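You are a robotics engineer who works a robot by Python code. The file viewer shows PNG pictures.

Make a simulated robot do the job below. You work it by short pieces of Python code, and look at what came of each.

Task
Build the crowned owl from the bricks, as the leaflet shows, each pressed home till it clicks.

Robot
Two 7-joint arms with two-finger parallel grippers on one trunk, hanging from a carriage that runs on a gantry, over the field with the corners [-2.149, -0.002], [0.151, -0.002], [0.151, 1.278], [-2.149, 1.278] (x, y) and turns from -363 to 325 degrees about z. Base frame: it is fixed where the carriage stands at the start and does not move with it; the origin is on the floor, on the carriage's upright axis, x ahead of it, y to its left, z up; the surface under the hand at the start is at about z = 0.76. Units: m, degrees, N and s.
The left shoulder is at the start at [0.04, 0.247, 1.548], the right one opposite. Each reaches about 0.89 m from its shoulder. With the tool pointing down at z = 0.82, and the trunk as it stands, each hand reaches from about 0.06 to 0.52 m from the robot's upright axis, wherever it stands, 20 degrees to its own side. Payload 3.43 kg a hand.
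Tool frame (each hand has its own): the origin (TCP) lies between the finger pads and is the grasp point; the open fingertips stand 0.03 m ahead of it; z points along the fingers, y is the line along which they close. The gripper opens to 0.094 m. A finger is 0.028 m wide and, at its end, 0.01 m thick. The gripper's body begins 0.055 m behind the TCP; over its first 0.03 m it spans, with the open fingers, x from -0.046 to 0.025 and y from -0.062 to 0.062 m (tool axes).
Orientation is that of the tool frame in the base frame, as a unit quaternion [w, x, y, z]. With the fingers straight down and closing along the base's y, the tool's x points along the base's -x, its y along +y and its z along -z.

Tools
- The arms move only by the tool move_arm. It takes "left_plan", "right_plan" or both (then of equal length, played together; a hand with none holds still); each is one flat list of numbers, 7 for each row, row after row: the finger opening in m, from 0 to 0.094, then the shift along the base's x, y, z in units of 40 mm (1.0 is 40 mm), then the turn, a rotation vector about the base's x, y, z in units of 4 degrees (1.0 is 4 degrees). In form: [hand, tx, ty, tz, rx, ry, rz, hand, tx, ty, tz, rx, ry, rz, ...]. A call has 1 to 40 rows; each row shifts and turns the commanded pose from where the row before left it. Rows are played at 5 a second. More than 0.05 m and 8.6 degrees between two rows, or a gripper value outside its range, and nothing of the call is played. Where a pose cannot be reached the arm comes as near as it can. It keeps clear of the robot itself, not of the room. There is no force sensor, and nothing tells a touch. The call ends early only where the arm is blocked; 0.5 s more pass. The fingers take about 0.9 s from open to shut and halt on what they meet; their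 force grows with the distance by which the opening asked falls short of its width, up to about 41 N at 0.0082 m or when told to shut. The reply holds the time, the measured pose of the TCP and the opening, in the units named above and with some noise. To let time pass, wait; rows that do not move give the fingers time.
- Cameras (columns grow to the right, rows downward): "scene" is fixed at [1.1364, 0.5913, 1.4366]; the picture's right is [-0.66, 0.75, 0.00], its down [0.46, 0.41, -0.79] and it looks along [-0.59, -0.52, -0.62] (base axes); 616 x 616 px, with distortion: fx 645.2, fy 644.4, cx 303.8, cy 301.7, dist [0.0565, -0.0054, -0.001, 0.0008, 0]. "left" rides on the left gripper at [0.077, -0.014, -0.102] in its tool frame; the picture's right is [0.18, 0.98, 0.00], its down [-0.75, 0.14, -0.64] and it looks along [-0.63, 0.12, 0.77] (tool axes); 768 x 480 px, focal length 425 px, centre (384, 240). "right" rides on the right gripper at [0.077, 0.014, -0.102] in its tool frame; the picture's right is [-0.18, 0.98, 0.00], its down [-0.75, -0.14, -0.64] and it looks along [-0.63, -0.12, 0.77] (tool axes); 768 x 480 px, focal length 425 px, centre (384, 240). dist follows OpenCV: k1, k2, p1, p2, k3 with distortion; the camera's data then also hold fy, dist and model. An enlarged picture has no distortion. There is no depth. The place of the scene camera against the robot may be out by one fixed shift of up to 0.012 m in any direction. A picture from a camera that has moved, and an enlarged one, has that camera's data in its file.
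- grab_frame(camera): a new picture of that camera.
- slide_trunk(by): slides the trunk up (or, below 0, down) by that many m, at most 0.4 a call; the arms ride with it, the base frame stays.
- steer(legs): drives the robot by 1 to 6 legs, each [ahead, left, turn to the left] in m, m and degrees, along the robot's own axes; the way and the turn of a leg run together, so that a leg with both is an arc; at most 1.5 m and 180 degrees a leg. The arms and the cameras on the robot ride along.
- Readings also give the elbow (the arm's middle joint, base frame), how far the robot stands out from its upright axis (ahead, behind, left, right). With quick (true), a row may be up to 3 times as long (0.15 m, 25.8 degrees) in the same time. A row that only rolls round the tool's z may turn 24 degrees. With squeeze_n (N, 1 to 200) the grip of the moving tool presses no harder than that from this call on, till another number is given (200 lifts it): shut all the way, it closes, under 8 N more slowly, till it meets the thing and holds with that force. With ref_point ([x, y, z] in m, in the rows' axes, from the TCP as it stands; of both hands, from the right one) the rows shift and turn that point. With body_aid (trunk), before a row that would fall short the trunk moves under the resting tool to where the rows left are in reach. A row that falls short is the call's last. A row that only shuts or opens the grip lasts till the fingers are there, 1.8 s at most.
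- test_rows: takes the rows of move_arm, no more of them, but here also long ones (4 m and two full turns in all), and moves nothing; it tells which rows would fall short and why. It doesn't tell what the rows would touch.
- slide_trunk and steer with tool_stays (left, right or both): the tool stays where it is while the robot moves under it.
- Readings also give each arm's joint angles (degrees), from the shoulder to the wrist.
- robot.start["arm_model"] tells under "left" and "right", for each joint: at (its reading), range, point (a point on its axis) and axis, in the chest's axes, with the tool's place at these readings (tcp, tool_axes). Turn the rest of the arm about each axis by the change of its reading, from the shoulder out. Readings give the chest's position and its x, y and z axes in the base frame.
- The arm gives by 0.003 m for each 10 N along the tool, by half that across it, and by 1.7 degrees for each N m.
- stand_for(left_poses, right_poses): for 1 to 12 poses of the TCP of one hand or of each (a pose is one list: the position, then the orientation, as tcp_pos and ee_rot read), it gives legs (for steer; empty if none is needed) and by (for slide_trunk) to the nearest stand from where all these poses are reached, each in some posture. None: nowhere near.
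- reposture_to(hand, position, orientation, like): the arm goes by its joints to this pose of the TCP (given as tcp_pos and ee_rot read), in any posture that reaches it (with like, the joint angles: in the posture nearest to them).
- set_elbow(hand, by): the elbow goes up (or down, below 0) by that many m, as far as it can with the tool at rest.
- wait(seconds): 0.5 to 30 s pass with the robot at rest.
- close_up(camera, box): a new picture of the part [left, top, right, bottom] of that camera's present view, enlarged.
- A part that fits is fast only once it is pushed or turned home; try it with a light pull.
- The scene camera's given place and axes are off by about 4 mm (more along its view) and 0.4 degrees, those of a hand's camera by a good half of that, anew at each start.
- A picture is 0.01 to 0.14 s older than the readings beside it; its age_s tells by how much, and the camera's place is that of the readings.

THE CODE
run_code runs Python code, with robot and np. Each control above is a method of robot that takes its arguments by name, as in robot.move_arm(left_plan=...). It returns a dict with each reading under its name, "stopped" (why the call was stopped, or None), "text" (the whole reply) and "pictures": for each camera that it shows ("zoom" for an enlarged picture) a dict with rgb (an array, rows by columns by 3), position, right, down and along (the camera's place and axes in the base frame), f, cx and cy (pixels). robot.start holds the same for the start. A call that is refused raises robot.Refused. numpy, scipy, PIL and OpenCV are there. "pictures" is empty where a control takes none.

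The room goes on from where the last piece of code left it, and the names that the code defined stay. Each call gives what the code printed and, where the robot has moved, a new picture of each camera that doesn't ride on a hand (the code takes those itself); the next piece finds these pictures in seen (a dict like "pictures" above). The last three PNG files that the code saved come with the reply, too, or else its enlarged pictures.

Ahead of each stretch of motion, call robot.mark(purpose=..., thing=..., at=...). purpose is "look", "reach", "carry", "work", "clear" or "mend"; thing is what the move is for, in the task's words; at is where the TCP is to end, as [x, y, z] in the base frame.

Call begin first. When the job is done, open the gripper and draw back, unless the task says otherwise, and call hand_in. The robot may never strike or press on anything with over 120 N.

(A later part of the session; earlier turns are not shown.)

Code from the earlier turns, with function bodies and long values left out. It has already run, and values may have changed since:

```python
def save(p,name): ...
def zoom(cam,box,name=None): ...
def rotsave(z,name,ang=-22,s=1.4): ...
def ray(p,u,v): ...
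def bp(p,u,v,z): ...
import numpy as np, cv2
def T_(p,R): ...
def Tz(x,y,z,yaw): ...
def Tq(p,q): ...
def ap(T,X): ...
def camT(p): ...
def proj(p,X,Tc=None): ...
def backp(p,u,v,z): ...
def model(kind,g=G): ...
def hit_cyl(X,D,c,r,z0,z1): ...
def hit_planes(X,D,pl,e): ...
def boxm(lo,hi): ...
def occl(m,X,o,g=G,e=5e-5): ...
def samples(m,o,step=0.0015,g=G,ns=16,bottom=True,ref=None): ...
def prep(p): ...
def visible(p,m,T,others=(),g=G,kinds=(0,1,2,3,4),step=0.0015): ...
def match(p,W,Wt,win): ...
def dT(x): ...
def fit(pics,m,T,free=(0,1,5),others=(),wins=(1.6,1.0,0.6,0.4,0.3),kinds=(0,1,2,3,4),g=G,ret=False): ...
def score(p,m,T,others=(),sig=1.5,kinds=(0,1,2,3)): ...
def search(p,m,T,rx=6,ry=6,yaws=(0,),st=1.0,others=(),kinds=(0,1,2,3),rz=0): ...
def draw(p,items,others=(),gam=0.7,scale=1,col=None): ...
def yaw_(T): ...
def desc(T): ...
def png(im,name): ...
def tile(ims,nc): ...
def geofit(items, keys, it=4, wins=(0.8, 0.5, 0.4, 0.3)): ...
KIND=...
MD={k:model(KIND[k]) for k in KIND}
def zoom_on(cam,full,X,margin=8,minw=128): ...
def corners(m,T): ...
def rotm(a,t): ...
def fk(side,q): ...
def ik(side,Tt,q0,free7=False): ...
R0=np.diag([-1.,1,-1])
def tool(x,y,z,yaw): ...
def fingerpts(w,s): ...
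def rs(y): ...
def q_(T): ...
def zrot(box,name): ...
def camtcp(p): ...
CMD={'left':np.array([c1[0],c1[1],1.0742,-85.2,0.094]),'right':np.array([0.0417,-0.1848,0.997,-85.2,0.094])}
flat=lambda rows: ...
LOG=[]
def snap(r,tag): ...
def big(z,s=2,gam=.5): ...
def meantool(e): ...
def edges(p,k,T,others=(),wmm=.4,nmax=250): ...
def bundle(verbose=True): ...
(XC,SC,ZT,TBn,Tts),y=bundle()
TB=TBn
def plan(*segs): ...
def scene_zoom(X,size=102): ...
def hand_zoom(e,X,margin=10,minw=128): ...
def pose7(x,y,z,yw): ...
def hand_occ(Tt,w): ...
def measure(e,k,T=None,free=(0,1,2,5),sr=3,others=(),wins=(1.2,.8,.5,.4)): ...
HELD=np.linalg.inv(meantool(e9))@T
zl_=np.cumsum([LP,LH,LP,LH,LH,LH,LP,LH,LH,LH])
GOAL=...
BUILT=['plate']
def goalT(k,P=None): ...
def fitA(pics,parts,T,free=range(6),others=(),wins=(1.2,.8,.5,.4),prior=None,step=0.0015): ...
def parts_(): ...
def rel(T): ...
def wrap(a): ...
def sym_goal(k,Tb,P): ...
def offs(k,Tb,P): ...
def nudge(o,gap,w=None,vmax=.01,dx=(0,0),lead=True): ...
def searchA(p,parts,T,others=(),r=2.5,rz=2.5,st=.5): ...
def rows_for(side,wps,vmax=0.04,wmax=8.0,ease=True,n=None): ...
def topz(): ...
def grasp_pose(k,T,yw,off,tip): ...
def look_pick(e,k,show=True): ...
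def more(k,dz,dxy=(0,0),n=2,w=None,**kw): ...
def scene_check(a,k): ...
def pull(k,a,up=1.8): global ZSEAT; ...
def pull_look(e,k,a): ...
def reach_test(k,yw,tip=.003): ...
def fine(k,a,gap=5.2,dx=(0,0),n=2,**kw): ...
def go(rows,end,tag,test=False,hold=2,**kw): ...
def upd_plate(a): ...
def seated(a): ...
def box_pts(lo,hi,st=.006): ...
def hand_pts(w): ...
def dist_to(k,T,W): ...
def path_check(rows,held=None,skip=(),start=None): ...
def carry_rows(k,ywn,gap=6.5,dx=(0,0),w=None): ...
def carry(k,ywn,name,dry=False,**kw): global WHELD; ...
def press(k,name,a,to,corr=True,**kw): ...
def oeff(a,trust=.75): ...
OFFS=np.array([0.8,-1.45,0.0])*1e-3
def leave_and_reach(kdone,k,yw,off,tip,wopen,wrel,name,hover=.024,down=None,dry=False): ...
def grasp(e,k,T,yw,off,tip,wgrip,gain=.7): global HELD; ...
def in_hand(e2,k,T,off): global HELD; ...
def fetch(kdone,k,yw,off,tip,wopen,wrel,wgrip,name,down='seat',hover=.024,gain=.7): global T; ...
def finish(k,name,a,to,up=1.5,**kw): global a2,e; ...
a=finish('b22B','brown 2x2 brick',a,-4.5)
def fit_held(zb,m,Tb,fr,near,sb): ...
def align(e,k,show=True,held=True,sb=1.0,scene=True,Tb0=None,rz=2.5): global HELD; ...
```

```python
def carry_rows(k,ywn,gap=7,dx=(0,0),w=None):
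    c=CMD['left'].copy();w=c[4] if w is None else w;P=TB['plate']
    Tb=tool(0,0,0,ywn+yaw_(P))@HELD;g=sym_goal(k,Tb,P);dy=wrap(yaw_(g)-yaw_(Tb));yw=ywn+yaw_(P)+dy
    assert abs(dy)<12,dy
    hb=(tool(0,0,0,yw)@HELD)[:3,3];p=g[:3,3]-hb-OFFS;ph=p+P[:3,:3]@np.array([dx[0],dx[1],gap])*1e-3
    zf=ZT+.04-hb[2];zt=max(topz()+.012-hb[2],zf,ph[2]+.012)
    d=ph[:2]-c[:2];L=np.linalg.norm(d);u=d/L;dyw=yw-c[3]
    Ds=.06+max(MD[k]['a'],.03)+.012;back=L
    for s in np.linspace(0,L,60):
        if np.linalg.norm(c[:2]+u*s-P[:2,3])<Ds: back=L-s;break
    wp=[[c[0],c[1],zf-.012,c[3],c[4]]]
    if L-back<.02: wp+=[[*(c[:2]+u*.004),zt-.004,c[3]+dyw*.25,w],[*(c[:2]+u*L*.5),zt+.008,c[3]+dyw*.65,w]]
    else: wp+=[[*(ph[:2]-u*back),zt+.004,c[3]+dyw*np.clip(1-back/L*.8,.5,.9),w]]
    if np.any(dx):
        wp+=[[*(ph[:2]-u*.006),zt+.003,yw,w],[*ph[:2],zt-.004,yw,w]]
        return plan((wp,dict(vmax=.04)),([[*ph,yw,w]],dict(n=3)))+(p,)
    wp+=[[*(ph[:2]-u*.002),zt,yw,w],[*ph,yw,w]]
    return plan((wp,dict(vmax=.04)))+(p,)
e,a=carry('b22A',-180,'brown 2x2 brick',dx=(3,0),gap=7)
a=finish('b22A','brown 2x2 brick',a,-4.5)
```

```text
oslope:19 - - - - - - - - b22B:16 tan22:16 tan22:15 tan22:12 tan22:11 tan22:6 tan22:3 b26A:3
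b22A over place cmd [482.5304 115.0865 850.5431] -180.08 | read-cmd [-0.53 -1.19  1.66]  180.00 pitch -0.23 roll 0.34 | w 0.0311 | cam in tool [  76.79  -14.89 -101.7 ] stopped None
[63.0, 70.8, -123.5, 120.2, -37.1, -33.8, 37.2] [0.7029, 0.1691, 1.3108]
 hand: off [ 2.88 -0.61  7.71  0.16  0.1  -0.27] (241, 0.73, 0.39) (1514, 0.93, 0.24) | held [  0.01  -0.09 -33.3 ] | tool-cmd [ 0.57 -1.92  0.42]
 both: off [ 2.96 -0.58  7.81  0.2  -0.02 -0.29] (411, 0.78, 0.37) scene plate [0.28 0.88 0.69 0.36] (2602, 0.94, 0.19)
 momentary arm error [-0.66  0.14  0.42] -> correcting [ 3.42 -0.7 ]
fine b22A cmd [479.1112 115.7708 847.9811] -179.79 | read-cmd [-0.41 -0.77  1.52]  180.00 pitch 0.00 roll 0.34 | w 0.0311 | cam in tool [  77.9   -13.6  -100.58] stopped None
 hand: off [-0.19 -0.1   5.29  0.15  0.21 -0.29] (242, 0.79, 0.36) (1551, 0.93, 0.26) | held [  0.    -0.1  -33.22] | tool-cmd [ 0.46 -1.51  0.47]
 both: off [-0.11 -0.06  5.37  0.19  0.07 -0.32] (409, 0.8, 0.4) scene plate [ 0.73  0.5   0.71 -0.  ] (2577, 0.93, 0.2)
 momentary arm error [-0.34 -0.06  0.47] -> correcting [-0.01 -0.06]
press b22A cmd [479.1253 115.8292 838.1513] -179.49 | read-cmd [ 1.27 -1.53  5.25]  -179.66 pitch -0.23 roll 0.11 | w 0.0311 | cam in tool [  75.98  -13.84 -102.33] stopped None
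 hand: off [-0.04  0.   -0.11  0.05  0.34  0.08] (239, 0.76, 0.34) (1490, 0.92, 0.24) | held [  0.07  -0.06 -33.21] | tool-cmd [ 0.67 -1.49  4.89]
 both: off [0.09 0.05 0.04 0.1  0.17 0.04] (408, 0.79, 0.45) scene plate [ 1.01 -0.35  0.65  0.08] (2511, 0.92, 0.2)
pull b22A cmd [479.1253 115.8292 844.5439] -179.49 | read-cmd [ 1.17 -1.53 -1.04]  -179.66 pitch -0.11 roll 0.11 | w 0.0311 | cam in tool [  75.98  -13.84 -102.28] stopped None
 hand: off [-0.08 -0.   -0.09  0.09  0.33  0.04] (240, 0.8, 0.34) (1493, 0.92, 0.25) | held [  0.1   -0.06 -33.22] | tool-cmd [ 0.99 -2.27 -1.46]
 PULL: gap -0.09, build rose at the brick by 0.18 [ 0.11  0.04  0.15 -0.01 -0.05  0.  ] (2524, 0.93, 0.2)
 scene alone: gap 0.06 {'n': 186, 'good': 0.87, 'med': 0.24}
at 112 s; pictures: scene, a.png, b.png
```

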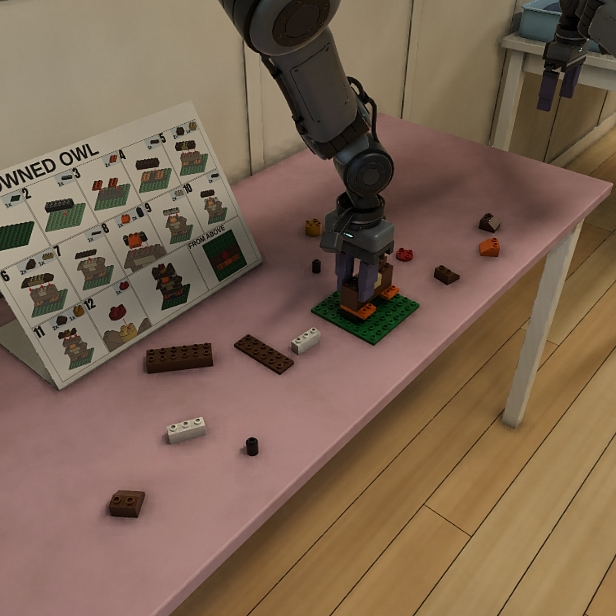

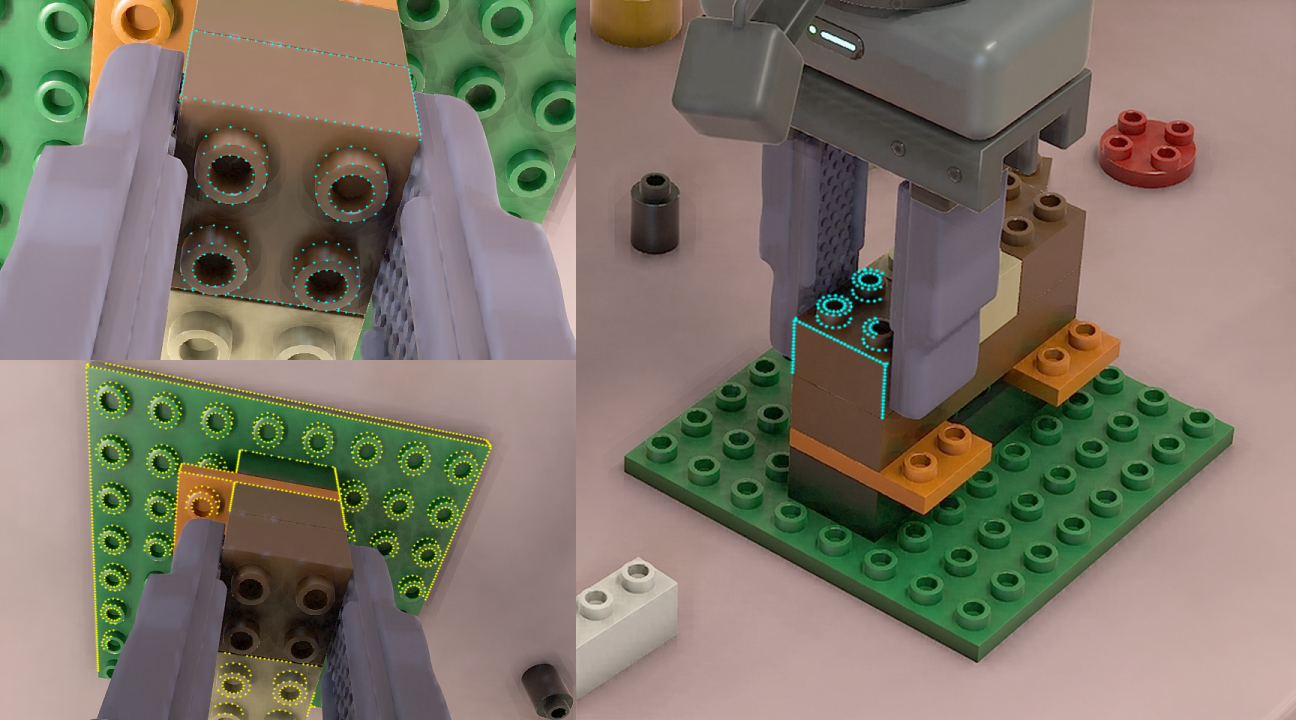

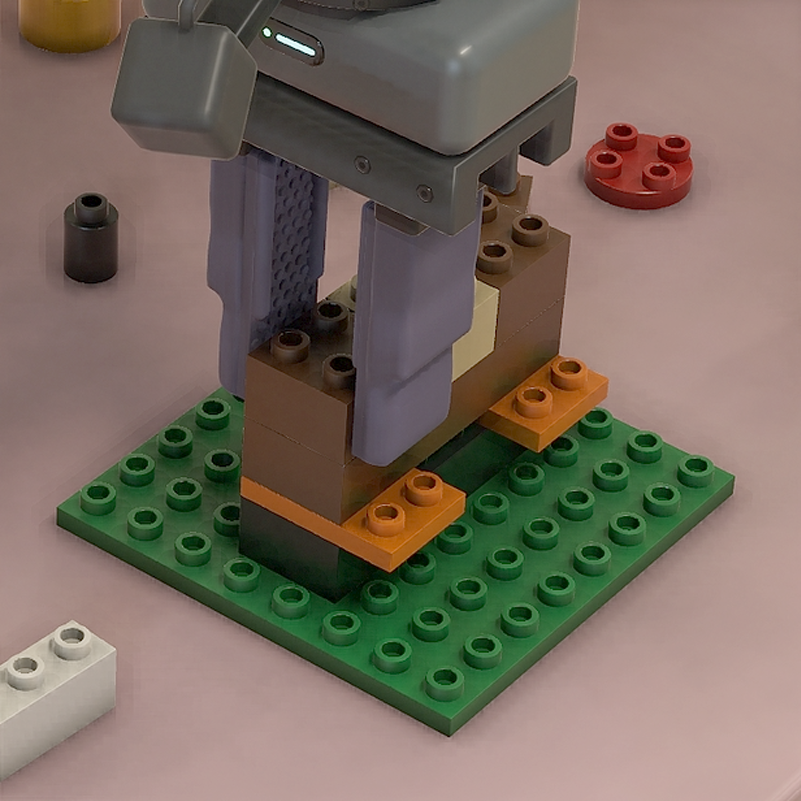

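```python
BUILT.append('b22A')
e=fetch('brown 2x2 brick','tan24',yaw_(TB['tan24'])-180,(0,0),.004,.048,.048,.025,'tan 2x4 brick')
```

```text
b22A:7 b22A:12 tan22:13 tan22:13 tan22:15 b22B:16 b22B:17 - - - - - - tan24:17 tan24:12
over tan24 cmd [324.1687 -18.7202 816.7491] -105.44 | read-cmd [0.33 0.12 1.35]  -105.37 pitch 0.20 roll 0.30 | w 0.048 | cam in tool [ 75.05 -15.23 -99.91] stopped None
[57.2, 37.4, -103.5, 95.9, -58.1, -28.8, 130.2] [0.5671, 0.0469, 1.2206]
 seen xyz(mm) 324.58 -19.57 759.95 yaw 74.67 pitch 0.00 roll 0.00 {'n': 496, 'good': 0.86, 'med': 0.29} | map diff [0.47 0.54 1.2  0.11] | in tool [  0.13   0.7  -57.11]
grip tan24 cmd [324.8396 -18.8544 792.8981] -105.37 | read-cmd [-0.64 -0.75  0.4 ]  -105.44 pitch 0.02 roll 0.16 | w 0.0309 | cam in tool [  76.35  -14.14 -102.21] stopped None
 held xyz(mm) 0.20 -0.03 -33.78 yaw 179.85 pitch 0.12 roll 0.02 {'n': 419, 'good': 0.85, 'med': 0.3}
at 119 s; pictures: scene, c.png
```

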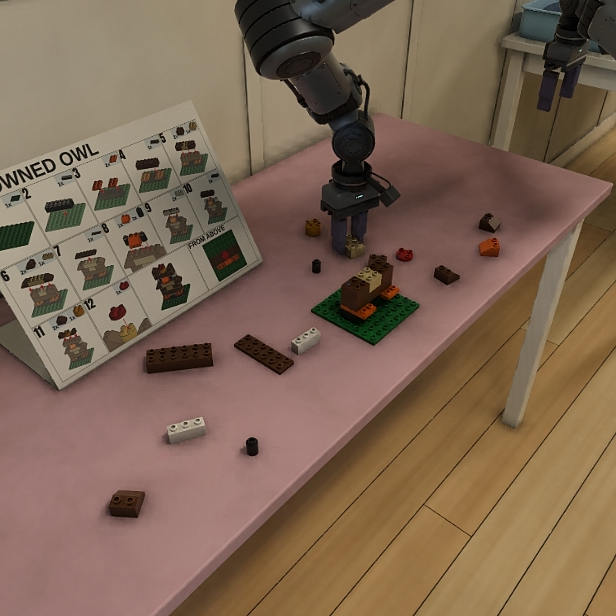

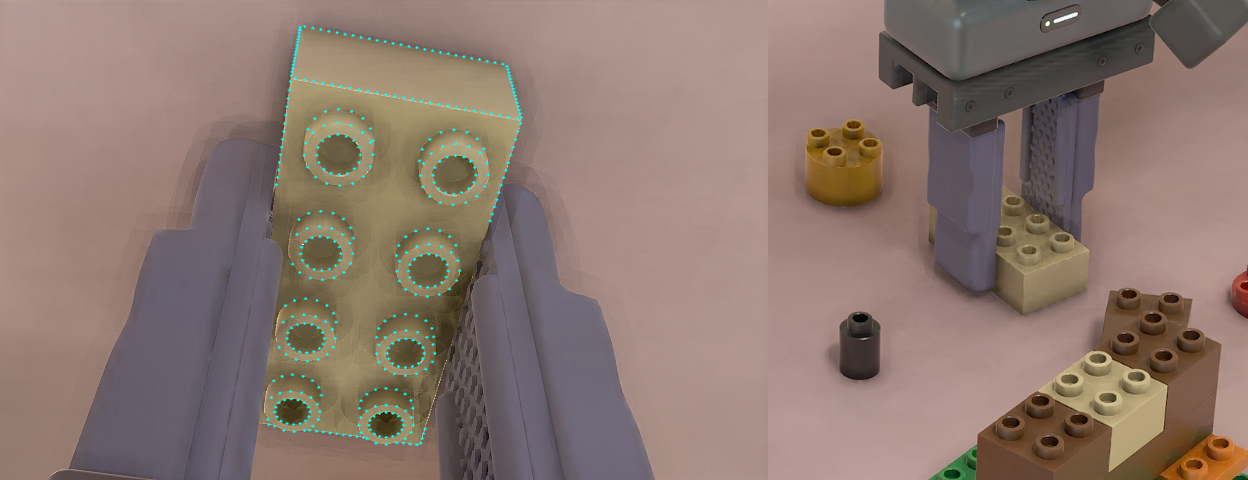

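```python
OFFS=np.array([0.7,-1.45,0.1])*1e-3
e,a=carry('tan24',-180,'tan 2x4 brick',w=.0218)
a=finish('tan24','tan 2x4 brick',a,-9,up=2.0)
```

```text
- - - - - - - - - tan22:19 tan22:18 b22A:17 b22A:15 b22A:7 b22A:3
tan24 over place cmd [447.4523 114.7865 869.8329] -179.54 | read-cmd [ 1.85 -0.59  1.37]  -179.20 pitch -0.00 roll 0.11 | w 0.0306 | cam in tool [  75.09  -12.65 -101.83] stopped None
[62.7, 67.2, -119.5, 124.2, -45.0, -36.9, 47.1] [0.6921, 0.1507, 1.3021]
 hand: off [ 0.44 -0.92  7.64  0.2  -0.06  0.12] (415, 0.84, 0.23) (1385, 0.93, 0.22) | held [  0.13  -0.09 -33.75] | tool-cmd [ 1.03 -2.44  0.71]
 both: off [ 0.42 -0.95  7.61  0.11 -0.03  0.13] (705, 0.87, 0.24) scene plate [0.69 0.68 0.7  0.02] (2756, 0.93, 0.21)
 momentary arm error [ 0.29 -0.8   0.61] -> correcting [ 0.21 -0.33]
press tan24 cmd [447.2375 115.1178 853.2044] -179.67 | read-cmd [ 0.66 -3.02 14.4 ]  -179.89 pitch 0.00 roll -0.11 | w 0.0306 | cam in tool [  77.83  -14.75 -101.67] stopped None
 hand: off [ 0.52 -0.85  4.01  0.43 -0.05 -0.45] (415, 0.81, 0.26) (1391, 0.92, 0.2) | held [  0.12  -0.11 -33.72] | tool-cmd [ 1.28 -2.63 13.68]
 both: off [ 0.5  -0.87  4.02  0.35 -0.03 -0.45] (701, 0.85, 0.29) scene plate [ 0.67  0.44  0.62 -0.  ] (2724, 0.93, 0.2)
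NOT SEATED
at 124 s; pictures: scene, a.png
```

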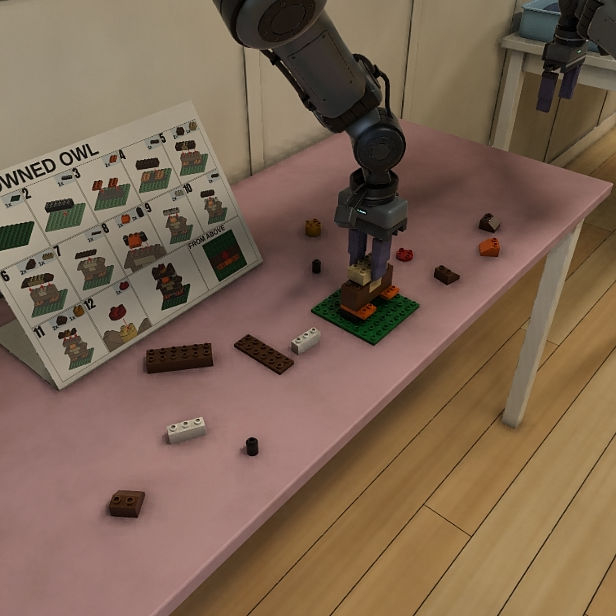

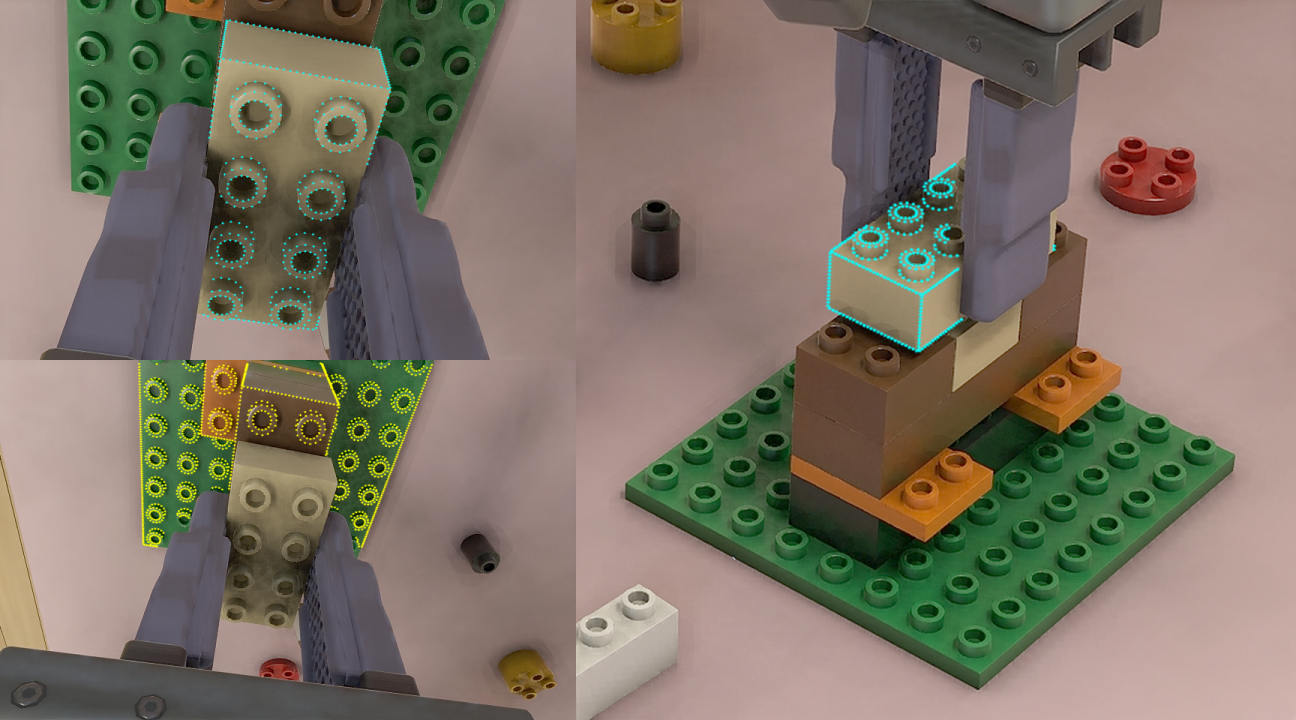

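```python
def slide(k,a,load=1.0):
    o=a['o'];c=CMD['left'].copy();z=a['Tt'][2,3]-OFFS[2]-.0003-load*1e-3
    d=TB['plate'][:3,:3]@np.array([-o[0],-o[1],0])*1e-3;dy=-o[5] if KIND[k][1]>1 else 0
    segs=[([[c[0],c[1],z,c[3],c[4]]],dict(n=2,ease=False))] if abs(z-c[2])>.0015 else []
    e=go(*plan(*segs,([[c[0]+d[0],c[1]+d[1],z,c[3]+dy*.7,c[4]]],dict(n=2,ease=False))),'slide '+k,hold=3);a=align(e,k);upd_plate(a);return e,a
def engaged(a): return a['ok'] and a['o'][2]<3.8 and abs(a['o'][:2]).max()<.45
def home(k,a,to,n=None):
    c=CMD['left'].copy();z=a['Tt'][2,3]-OFFS[2]-a['o'][2]*1e-3+to*1e-3
    e=go(*plan(([[c[0],c[1],z,c[3],c[4]]],dict(n=n or (4 if to<-6 else 3),ease=False))),'home '+k);a=align(e,k);upd_plate(a);return e,a
e,a=slide('tan24',a)
if engaged(a):
    e,a=home('tan24',a,-9)
    if seated(a): e,a2=pull('tan24',a,2.0)
```

```text
slide tan24 cmd [446.7225 115.9762 865.4822] -179.35 | read-cmd [-0.32  0.52  0.62]  -179.43 pitch -0.00 roll 0.11 | w 0.0306 | cam in tool [  77.13  -12.83 -101.53] stopped None
 hand: off [-0.07  0.03  3.63  0.29 -0.1   0.07] (415, 0.84, 0.26) (1378, 0.93, 0.2) | held [  0.11  -0.1  -33.72] | tool-cmd [ 1.19 -2.51  1.01]
 both: off [-0.12 -0.02  3.58  0.17 -0.06  0.08] (708, 0.88, 0.27) scene plate [0.3  1.55 0.7  0.05] (2706, 0.93, 0.2)
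home tan24 cmd [446.7225 115.9762 853.7894] -179.35 | read-cmd [ 0.58 -0.78 10.61]  -179.43 pitch 0.00 roll 0.00 | w 0.0306 | cam in tool [  76.14  -13.84 -100.7 ] stopped None
 hand: off [-0.04  0.01  0.05  0.25 -0.1   0.05] (415, 0.83, 0.24) (1386, 0.94, 0.21) | held [  0.07  -0.11 -33.68] | tool-cmd [ 0.79 -1.48  9.09]
 both: off [-0.1  -0.04 -0.02  0.12 -0.03  0.07] (648, 0.88, 0.25) scene plate [0.7  0.44 0.65 0.  ] (2676, 0.93, 0.21)
pull tan24 cmd [446.7225 115.9762 864.7787] -179.35 | read-cmd [ 1.18 -1.38  1.02]  -179.43 pitch -0.00 roll 0.11 | w 0.0306 | cam in tool [  74.85  -14.55 -100.93] stopped None
 hand: off [-0.03  0.06  0.09  0.26 -0.07  0.04] (415, 0.81, 0.26) (1388, 0.93, 0.21) | held [  0.07  -0.11 -33.66] | tool-cmd [ 0.84 -1.45 -1.88]
 PULL: gap 0.09, build rose at the brick by 1.85 [ 0.32  0.05  1.85 -0.01 -0.13  0.04] (2676, 0.91, 0.2)
 scene alone: gap 0.08 {'n': 281, 'good': 0.89, 'med': 0.29}
at 128 s; pictures: scene, a.png, b.png
```

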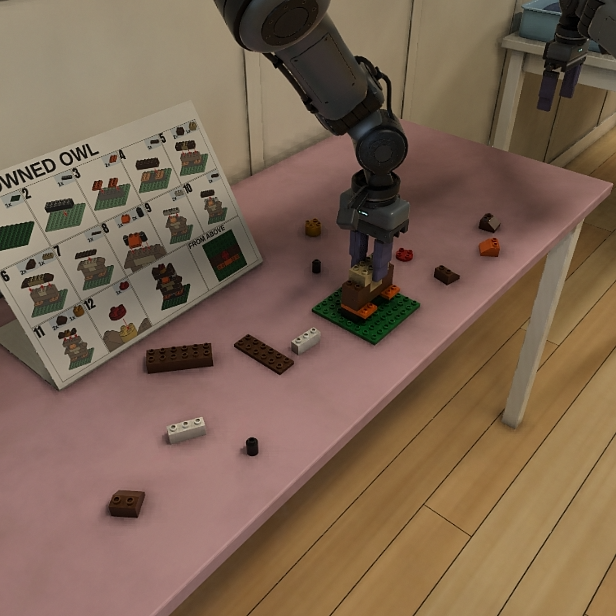

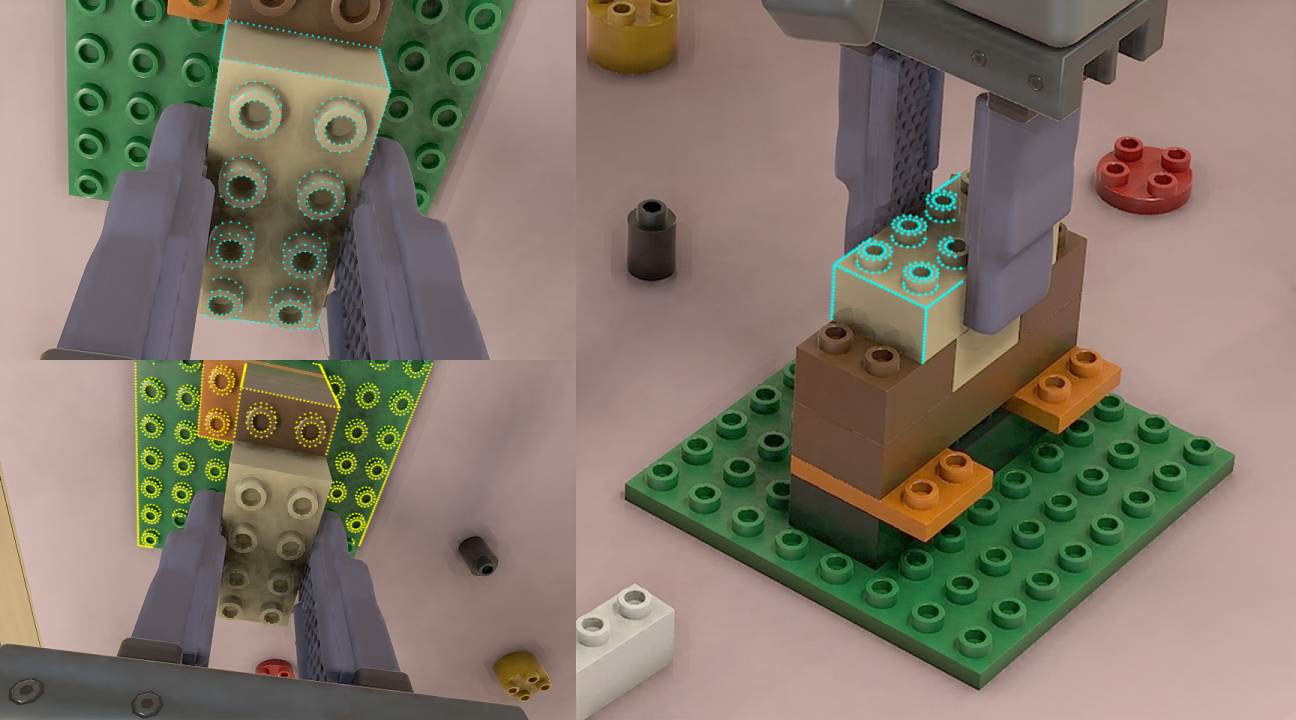

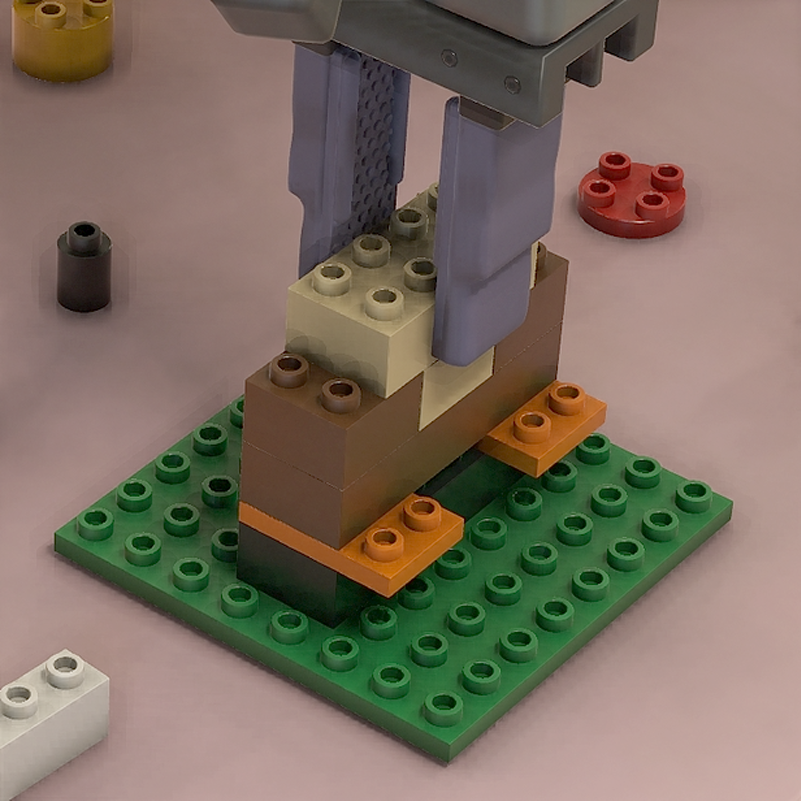

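```python
BUILT.append('tan24')
GOAL['slopeC']=(.048,0,zl_[4],0);GOAL['slopeD']=(-.048,0,zl_[4],180)
def touch(k,name,a,trust=.4,to=2.6):
    o=oeff(a,trust)
    if KIND[k][1]==1: o[5]=0
    o[5]*=.7
    robot.mark(purpose='work',thing=name,at=[float(v) for v in nudge(o,0)[0][:3]])
    segs=[(nudge(o,min(o[2],5.6)),dict(n=2 if abs(o[:2]).max()>.7 else 1,ease=False))] if abs(o[:2]).max()>.2 or o[2]>5.6 else []
    segs+=[(nudge(o,to),dict(n=2,ease=False))]
    e=go(*plan(*segs),'touch '+k);a=align(e,k);upd_plate(a);return e,a
def finish(k,name,a,to,up=2.0):
    global e,a2
    if not a['ok']: print('FIT NOT OK');return a
    if abs(a['o'][:2]).max()>1.5 or a['o'][2]>9.5:
        a['o']=oeff(a,.5);e,a=fine(k,a,gap=5.8)
        if not a['ok'] or abs(a['o'][:2]).max()>1.5: print('STILL OFF');return a
    e,a=touch(k,name,a)
    if not engaged(a) and a['ok'] and abs(a['o'][:2]).max()>.35 and a['o'][2]<4.8: e,a=slide(k,a)
    if not(a['ok'] and a['o'][2]<4.2 and abs(a['o'][:2]).max()<.45): print('NOT ENGAGED');return a
    e,a=home(k,a,to)
    if seated(a):
        if up: e,a2=pull(k,a,up)
    else: print('NOT SEATED')
    return a
e=fetch('tan 2x4 brick','slopeC',yaw_(TB['slopeC'])-180,(-.0005,0),.003,.048,.048,.025,'brown 2x2 slope')
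```

```text
tan24:8 tan24:11 tan24:13 - - - - slopeC:16 slopeC:11
over slopeC cmd [339.9434  59.6136 815.6491] -150.24 | read-cmd [ 0.26 -0.31  2.15]  -150.45 pitch 0.19 roll 0.17 | w 0.0476 | cam in tool [  75.92  -15.02 -100.99] stopped None
[58.2, 42.2, -113.5, 108.4, -51.6, -35.6, 90.6] [0.5924, 0.0606, 1.2322]
 seen xyz(mm) 341.01 59.65 758.67 yaw 29.68 pitch 0.00 roll 0.00 {'n': 225, 'good': 0.67, 'med': 0.56} | map diff [ 0.55  1.11 -0.08 -0.08] | in tool [ -1.47   0.4  -58.75]
grip slopeC cmd [340.783   59.6445 791.1379] -150.25 | read-cmd [-0.88 -2.14  1.96]  -150.45 pitch 0.19 roll 0.17 | w 0.0308 | cam in tool [  76.83  -13.59 -100.88] stopped None
 held xyz(mm) -0.23 0.04 -34.30 yaw 179.91 pitch -0.24 roll 0.08 {'n': 164, 'good': 0.85, 'med': 0.28}
at 134 s; pictures: scene, c.png
```

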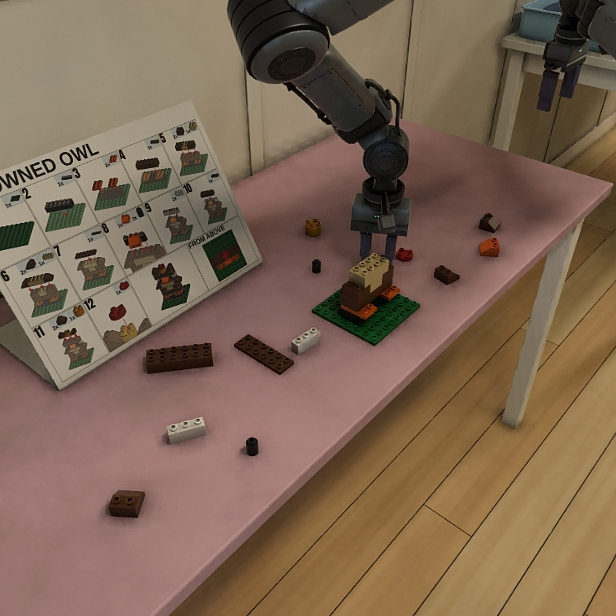

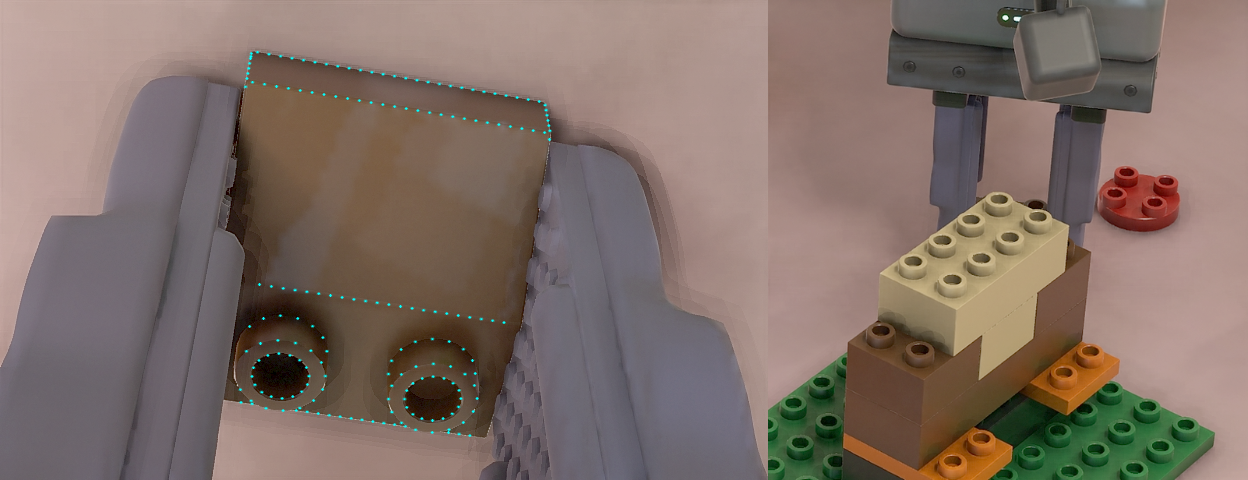

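```python
def hand_pts(w):
    o=[]
    for s in(-1,1):
        a,b=sorted([s*w/2,s*(w/2+.0105)]);o.append(box_pts([-.014,a,.008],[.014,b,.03],.004))
        a,b=sorted([s*w/2,s*(w/2+.016)]);o.append(box_pts([-.014,a,-.055],[.014,b,.008],.008))
    o.append(box_pts([-.046,-.062,-.085],[.025,.062,-.055],.015));o.append(box_pts([.058,-.042,-.13],[.112,.014,-.082],.014));return np.vstack(o)
e,a=carry('slopeC',-180,'brown 2x2 slope',dx=(3,0),gap=7)
a=finish('slopeC','brown 2x2 slope',a,-3.5,up=1.5)
```

```text
- - - - - tan24:19 tan24:16 tan24:13 tan24:11 tan24:6 tan24:3 b22A:3
slopeC over place cmd [497.6082 116.436  870.3476] -179.53 | read-cmd [-0.01 -0.74 -1.15]  -179.43 pitch 0.11 roll 0.23 | w 0.0308 | cam in tool [  77.55  -13.81 -103.1 ] stopped None
[62.1, 76.2, -119.0, 122.7, -40.9, -32.9, 35.9] [0.7139, 0.1931, 1.3204]
 hand: off [ 4.07 -0.55  6.84  0.1   0.11 -0.16] (165, 0.82, 0.38) (1295, 0.94, 0.25) | held [ -0.46  -0.03 -33.9 ] | tool-cmd [ 1.52 -1.97 -0.46]
 both: off [ 4.2  -0.47  7.02  0.06 -0.03  0.12] (271, 0.74, 0.47) scene plate [0.9  0.5  0.8  0.04] (2707, 0.94, 0.22)
 momentary arm error [ 0.89 -0.54 -0.56] -> correcting [ 3.69 -0.24]
fine slopeC cmd [493.9189 116.6487 869.2198] -179.5 | read-cmd [-0.32 -1.25  1.68]  -179.43 pitch 0.11 roll 0.23 | w 0.0308 | cam in tool [  77.56  -15.53 -100.11] stopped None
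 hand: off [ 0.08 -0.06  6.6   0.17  0.52 -0.06] (164, 0.78, 0.31) (1353, 0.93, 0.24) | held [ -0.54  -0.14 -33.62] | tool-cmd [ 1.21 -1.84  0.14]
 both: off [ 0.14 -0.03  6.61  0.2   0.17 -0.04] (269, 0.75, 0.41) scene plate [ 0.82  0.55  0.79 -0.  ] (2693, 0.94, 0.21)
 momentary arm error [ 0.51 -0.4   0.04] -> correcting [-0.09  0.12]
touch slopeC cmd [494.0144 116.5327 865.2192] -179.47 | read-cmd [ 0.39 -1.03  1.78]  -179.43 pitch -0.00 roll 0.23 | w 0.0308 | cam in tool [  75.76  -15.24 -101.66] stopped None
 hand: off [0.12 0.15 3.08 0.12 0.32 0.01] (165, 0.78, 0.35) (1326, 0.93, 0.24) | held [ -0.54  -0.11 -33.72] | tool-cmd [ 1.21 -1.49  0.73]
 both: off [ 0.14  0.18  3.17  0.13  0.43 -0.  ] (270, 0.69, 0.37) scene plate [ 1.04  0.5   0.79 -0.03] (2662, 0.94, 0.22)
home slopeC cmd [494.0144 116.5327 859.2227] -179.47 | read-cmd [-0.11 -0.63  3.78]  -179.54 pitch -0.00 roll 0.23 | w 0.0308 | cam in tool [  77.11  -13.78 -102.16] stopped None
 hand: off [ 0.14  0.18  0.14  0.24  0.57 -0.16] (164, 0.83, 0.35) (1315, 0.93, 0.25) | held [ -0.55  -0.17 -33.6 ] | tool-cmd [ 1.43 -1.57  3.67]
 both: off [ 0.14  0.18  0.13  0.21  0.45 -0.13] (270, 0.77, 0.33) scene plate [0.78 0.5  0.74 0.  ] (2645, 0.93, 0.22)
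pull slopeC cmd [494.0144 116.5327 864.295 ] -179.47 | read-cmd [-0.11 -1.03  0.4 ]  -179.43 pitch 0.11 roll 0.23 | w 0.0308 | cam in tool [  75.64  -13.14 -102.2 ] stopped None
 hand: off [ 0.1   0.15  0.07  0.11  1.31 -0.09] (164, 0.83, 0.31) (1327, 0.94, 0.24) | held [ -0.54  -0.14 -33.59] | tool-cmd [ 1.82 -1.57 -1.48]
 PULL: gap 0.07, build rose at the brick by 1.72 [ 0.63  0.04  1.02  0.06 -0.84  0.08] (2646, 0.93, 0.21)
 scene alone: gap -0.18 {'n': 100, 'good': 0.71, 'med': 0.28}
at 141 s; pictures: scene, a.png, b.png
```

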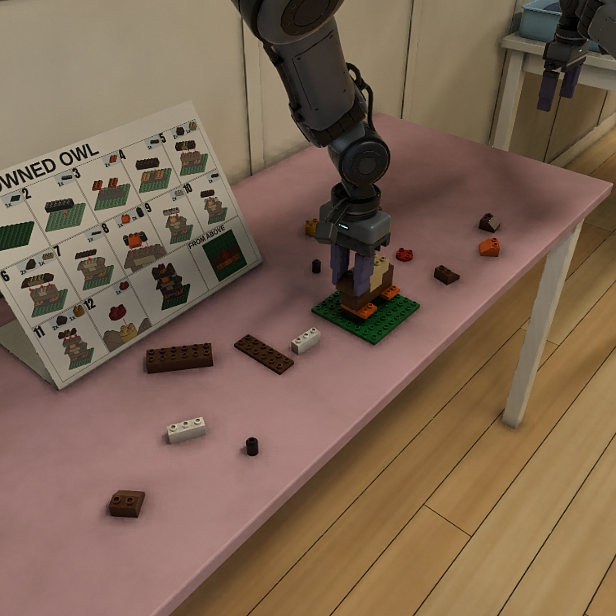

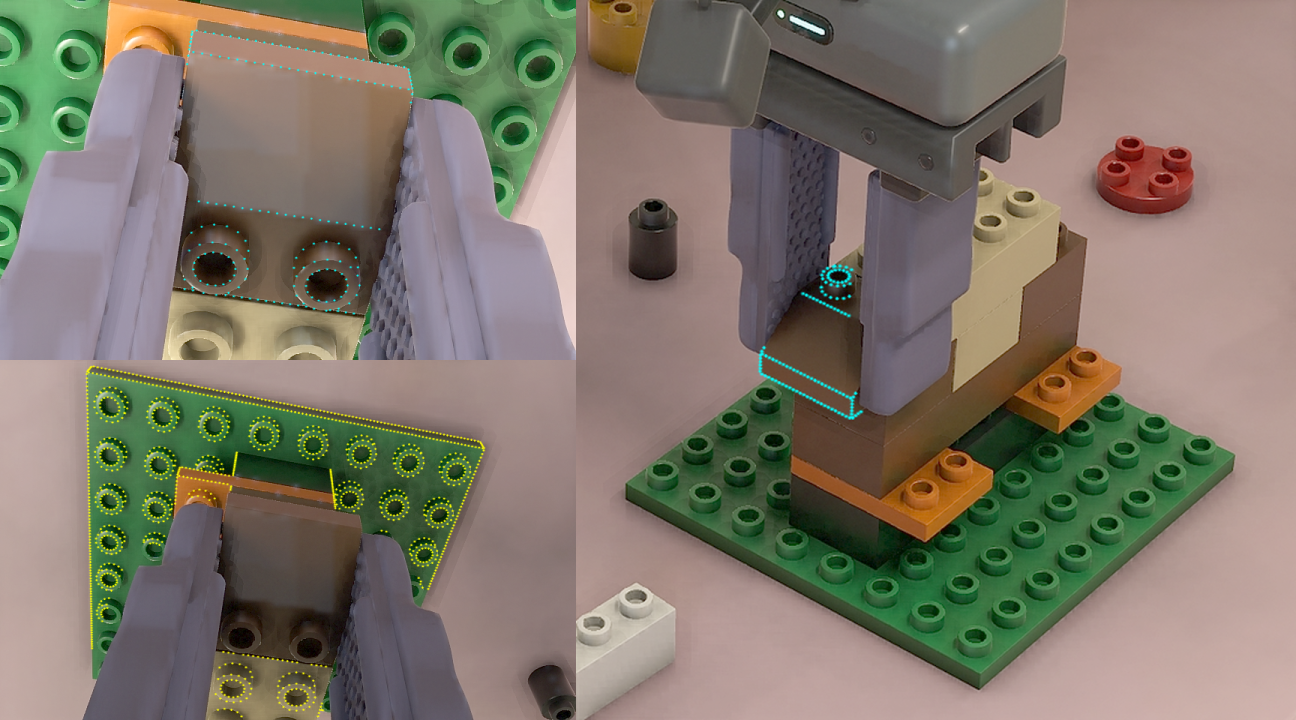

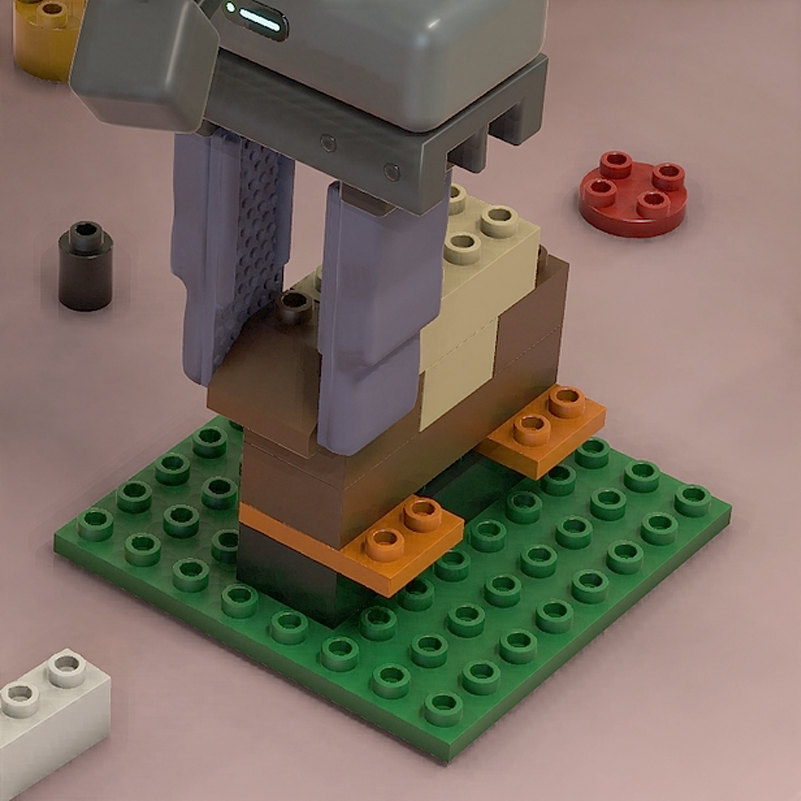

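```python
BUILT.append('slopeC')
def audit(ks=None,hand=None,name='b.png'):
    P=TB['plate'];h=topz()-ZT;zs_=scene_zoom(P[:3,3]+[0,0,h/2-.005],size=102 if h<.06 else 128 if h<.11 else 150)
    zs_['occ']=hand_occ(meantool(LOG[-1]),LOG[-1]['w'])
    Ps=searchA(zs_,parts_(),P,r=2,rz=0);Ps,i,_=fitA([zs_],parts_(),Ps,free=(0,1,2,5),wins=(1.2,.8,.5));upd_plate(dict(Ps=Ps,Tt=np.eye(4)))
    print(' plate',desc(TB['plate']),i)
    for k in ks or []:
        g=goalT(k,Ps);z=scene_zoom(g[:3,3]+[0,0,.01]);z['occ']=zs_['occ'];oth=[(MD[j],goalT(j,Ps)) for j in BUILT if j not in(k,'plate')];one=[(MD[k],np.eye(4))]
        T1=searchA(z,one,g,oth,r=0,rz=5,st=.25);T1,i,_=fitA([z],one,T1,(2,),others=oth,wins=(.6,.4,.4));T2,i2,_=fitA([z],one,T1,(2,3,4),others=oth,wins=(.6,.4,.4))
        print('  %8s gap %.2f'%(k,offs(k,T1,Ps)[2]),tuple(i.values()),'with tilt',offs(k,T2,Ps)[2:5].round(2))
    png(big(zs_,1.3,.6),name)
e=fetch('brown 2x2 slope','slopeD',yaw_(TB['slopeD']),(-.0005,0),.003,.048,.048,.025,'brown 2x2 slope')
audit(['slopeC','tan24','b22A'])
```

```text
slopeC:8 slopeC:15 - - - - - - - - - - - slopeD:18 slopeD:11
over slopeD cmd [932.0976 126.4812 815.6491] -143.49 | read-cmd [1.8  0.32 1.75]  -143.38 pitch -0.11 roll 0.33 | w 0.0477 | cam in tool [  74.85  -14.06 -100.62] stopped None
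[38.4, 71.2, -118.1, 38.1, -14.1, 36.0, 39.3] [0.7019, 0.2085, 1.2725]
 seen xyz(mm) 931.08 125.80 759.02 yaw -143.66 pitch 0.00 roll 0.00 {'n': 239, 'good': 0.67, 'med': 0.52} | map diff [ 0.42 -1.64  0.27 -0.18] | in tool [  1.9   -1.05 -57.57]
grip slopeD cmd [930.9713 126.3177 791.4307] -143.72 | read-cmd [ 1.63 -0.32  0.47]  -143.75 pitch -0.18 roll 0.18 | w 0.0311 | cam in tool [  75.3   -16.39 -102.59] stopped None
 held xyz(mm) -0.22 -0.02 -33.78 yaw -0.06 pitch -0.19 roll 0.02 {'n': 185, 'good': 0.68, 'med': 0.46}
 plate xyz(mm) 446.99 114.14 758.75 yaw 0.45 pitch 0.00 roll 0.00 {'n': 3269, 'good': 0.92, 'med': 0.21}
    slopeC gap 0.02 (235, 0.76, 0.34) with tilt [-0.06  0.02 -0.71]
     tan24 gap 0.04 (452, 0.99, 0.19) with tilt [ 0.02 -0.04 -0.1 ]
      b22A gap 0.51 (68, 0.72, 0.28) with tilt [ 0.57 -0.27  0.21]
at 148 s; pictures: scene, c.png, b.png
```

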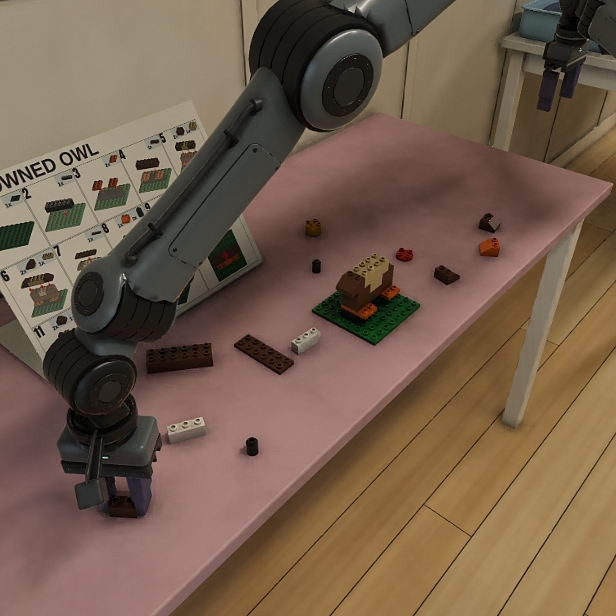

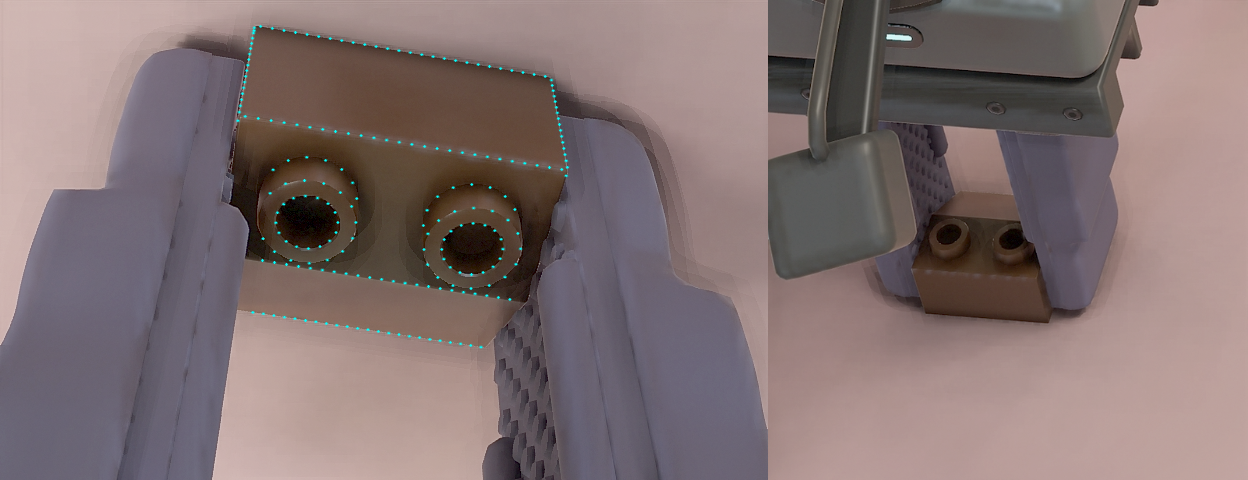

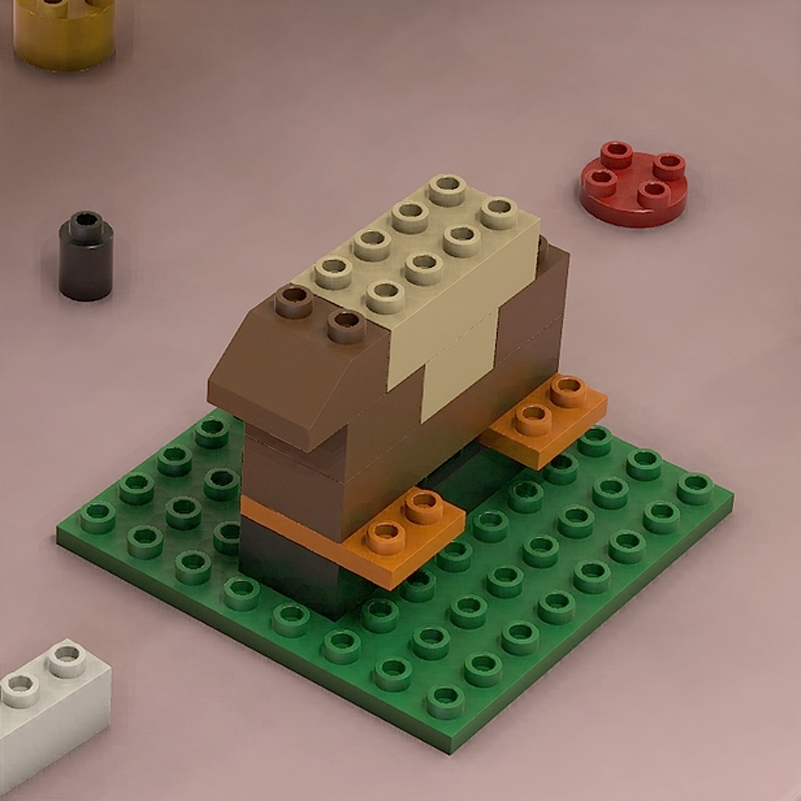

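```python
OFFS=np.array([0.85,-1.5,0.1])*1e-3
e,a=carry('slopeD',-180,'brown 2x2 slope',dx=(-3,0),gap=7)
a=finish('slopeD','brown 2x2 slope',a,-3.5,up=1.2)
```

```text
- - - - - - - - - - - - slopeC:17 slopeC:16 tan24:16 tan24:15 tan24:12 tan24:11 tan24:6 tan24:3 b22B:3
slopeD over place cmd [394.9266 115.2116 869.8275] -179.48 | read-cmd [ 1.37 -1.21  0.77]  -179.54 pitch 0.11 roll 0.23 | w 0.0311 | cam in tool [  74.92  -13.8  -101.41] stopped None
[58.0, 58.4, -112.8, 124.8, -53.3, -41.0, 58.6] [0.6623, 0.1163, 1.2676]
 hand: off [-2.34 -0.62  7.16  0.21  0.13 -0.21] (153, 0.71, 0.37) (1125, 0.94, 0.17) | held [ -0.44  -0.2  -33.59] | tool-cmd [ 1.24 -2.22  0.07]
 both: off [-2.4  -0.61  7.08  0.14  0.06 -0.31] (268, 0.77, 0.42) scene plate [0.98 0.67 0.91 0.  ] (3260, 0.92, 0.22)
 momentary arm error [ 0.42 -0.69 -0.03] -> correcting [-2.58 -0.27]
fine slopeD cmd [397.503  115.5054 868.5101] -179.22 | read-cmd [ 0.1  -0.61  1.19]  -178.97 pitch -0.00 roll 0.11 | w 0.0311 | cam in tool [  75.96  -13.83 -101.33] stopped None
 hand: off [0.44 0.19 6.16 0.69 0.12 0.  ] (144, 0.71, 0.39) (1150, 0.95, 0.18) | held [ -0.52  -0.42 -33.48] | tool-cmd [ 1.4  -1.89  0.27]
 both: off [ 0.12 -0.22  5.72 -0.08  0.2   0.48] (256, 0.73, 0.32) scene plate [0.95 0.63 0.91 0.  ] (3252, 0.92, 0.22)
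 momentary arm error [ 0.56 -0.4   0.17] -> correcting [0.06 0.15]
touch slopeD cmd [397.4456 115.3583 865.1689] -179.39 | read-cmd [ 0.65 -1.56  1.43]  -179.54 pitch 0.11 roll 0.23 | w 0.0311 | cam in tool [  78.02  -14.27 -101.1 ] stopped None
 hand: off [ 0.04  0.21  3.37  0.26  0.1  -0.35] (141, 0.7, 0.35) (1176, 0.94, 0.17) | held [ -0.38  -0.21 -33.66] | tool-cmd [ 1.18 -1.5   1.01]
 both: off [-0.07  0.07  3.2  -0.01  0.12 -0.24] (259, 0.76, 0.29) scene plate [1.21 0.32 0.87 0.1 ] (3246, 0.92, 0.22)
home slopeD cmd [397.4456 115.3583 859.2946] -179.39 | read-cmd [ 0.85 -0.96  2.31]  -179.54 pitch 0.23 roll 0.12 | w 0.0311 | cam in tool [  75.22  -13.19 -103.73] stopped None
 hand: off [-0.22  0.08 -0.19  0.12 -0.01 -0.28] (139, 0.76, 0.41) (1190, 0.94, 0.16) | held [ -0.16  -0.09 -33.95] | tool-cmd [ 1.39 -1.89  3.62]
 both: off [-0.18  0.04 -0.13  0.01 -0.03 -0.22] (226, 0.77, 0.34) scene plate [ 0.79  0.63  0.9  -0.01] (3240, 0.91, 0.22)
pull slopeD cmd [397.4456 115.3583 864.0118] -179.39 | read-cmd [ 0.35 -0.06  0.19]  -179.43 pitch 0.11 roll 0.12 | w 0.0311 | cam in tool [  77.44  -13.52 -101.47] stopped None
 hand: off [-0.26 -0.22 -0.24 -0.49 -0.12  0.1 ] (140, 0.69, 0.42) (1190, 0.93, 0.17) | held [ -0.1    0.22 -34.04] | tool-cmd [ 1.18 -1.89 -1.07]
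 PULL: gap -0.24, build rose at the brick by 0.65 [-0.54  0.31  0.41 -0.04  0.29  0.08] (3240, 0.93, 0.21)
 scene alone: gap 0.08 {'n': 103, 'good': 0.77, 'med': 0.27}
at 157 s; pictures: scene, a.png, b.png
```

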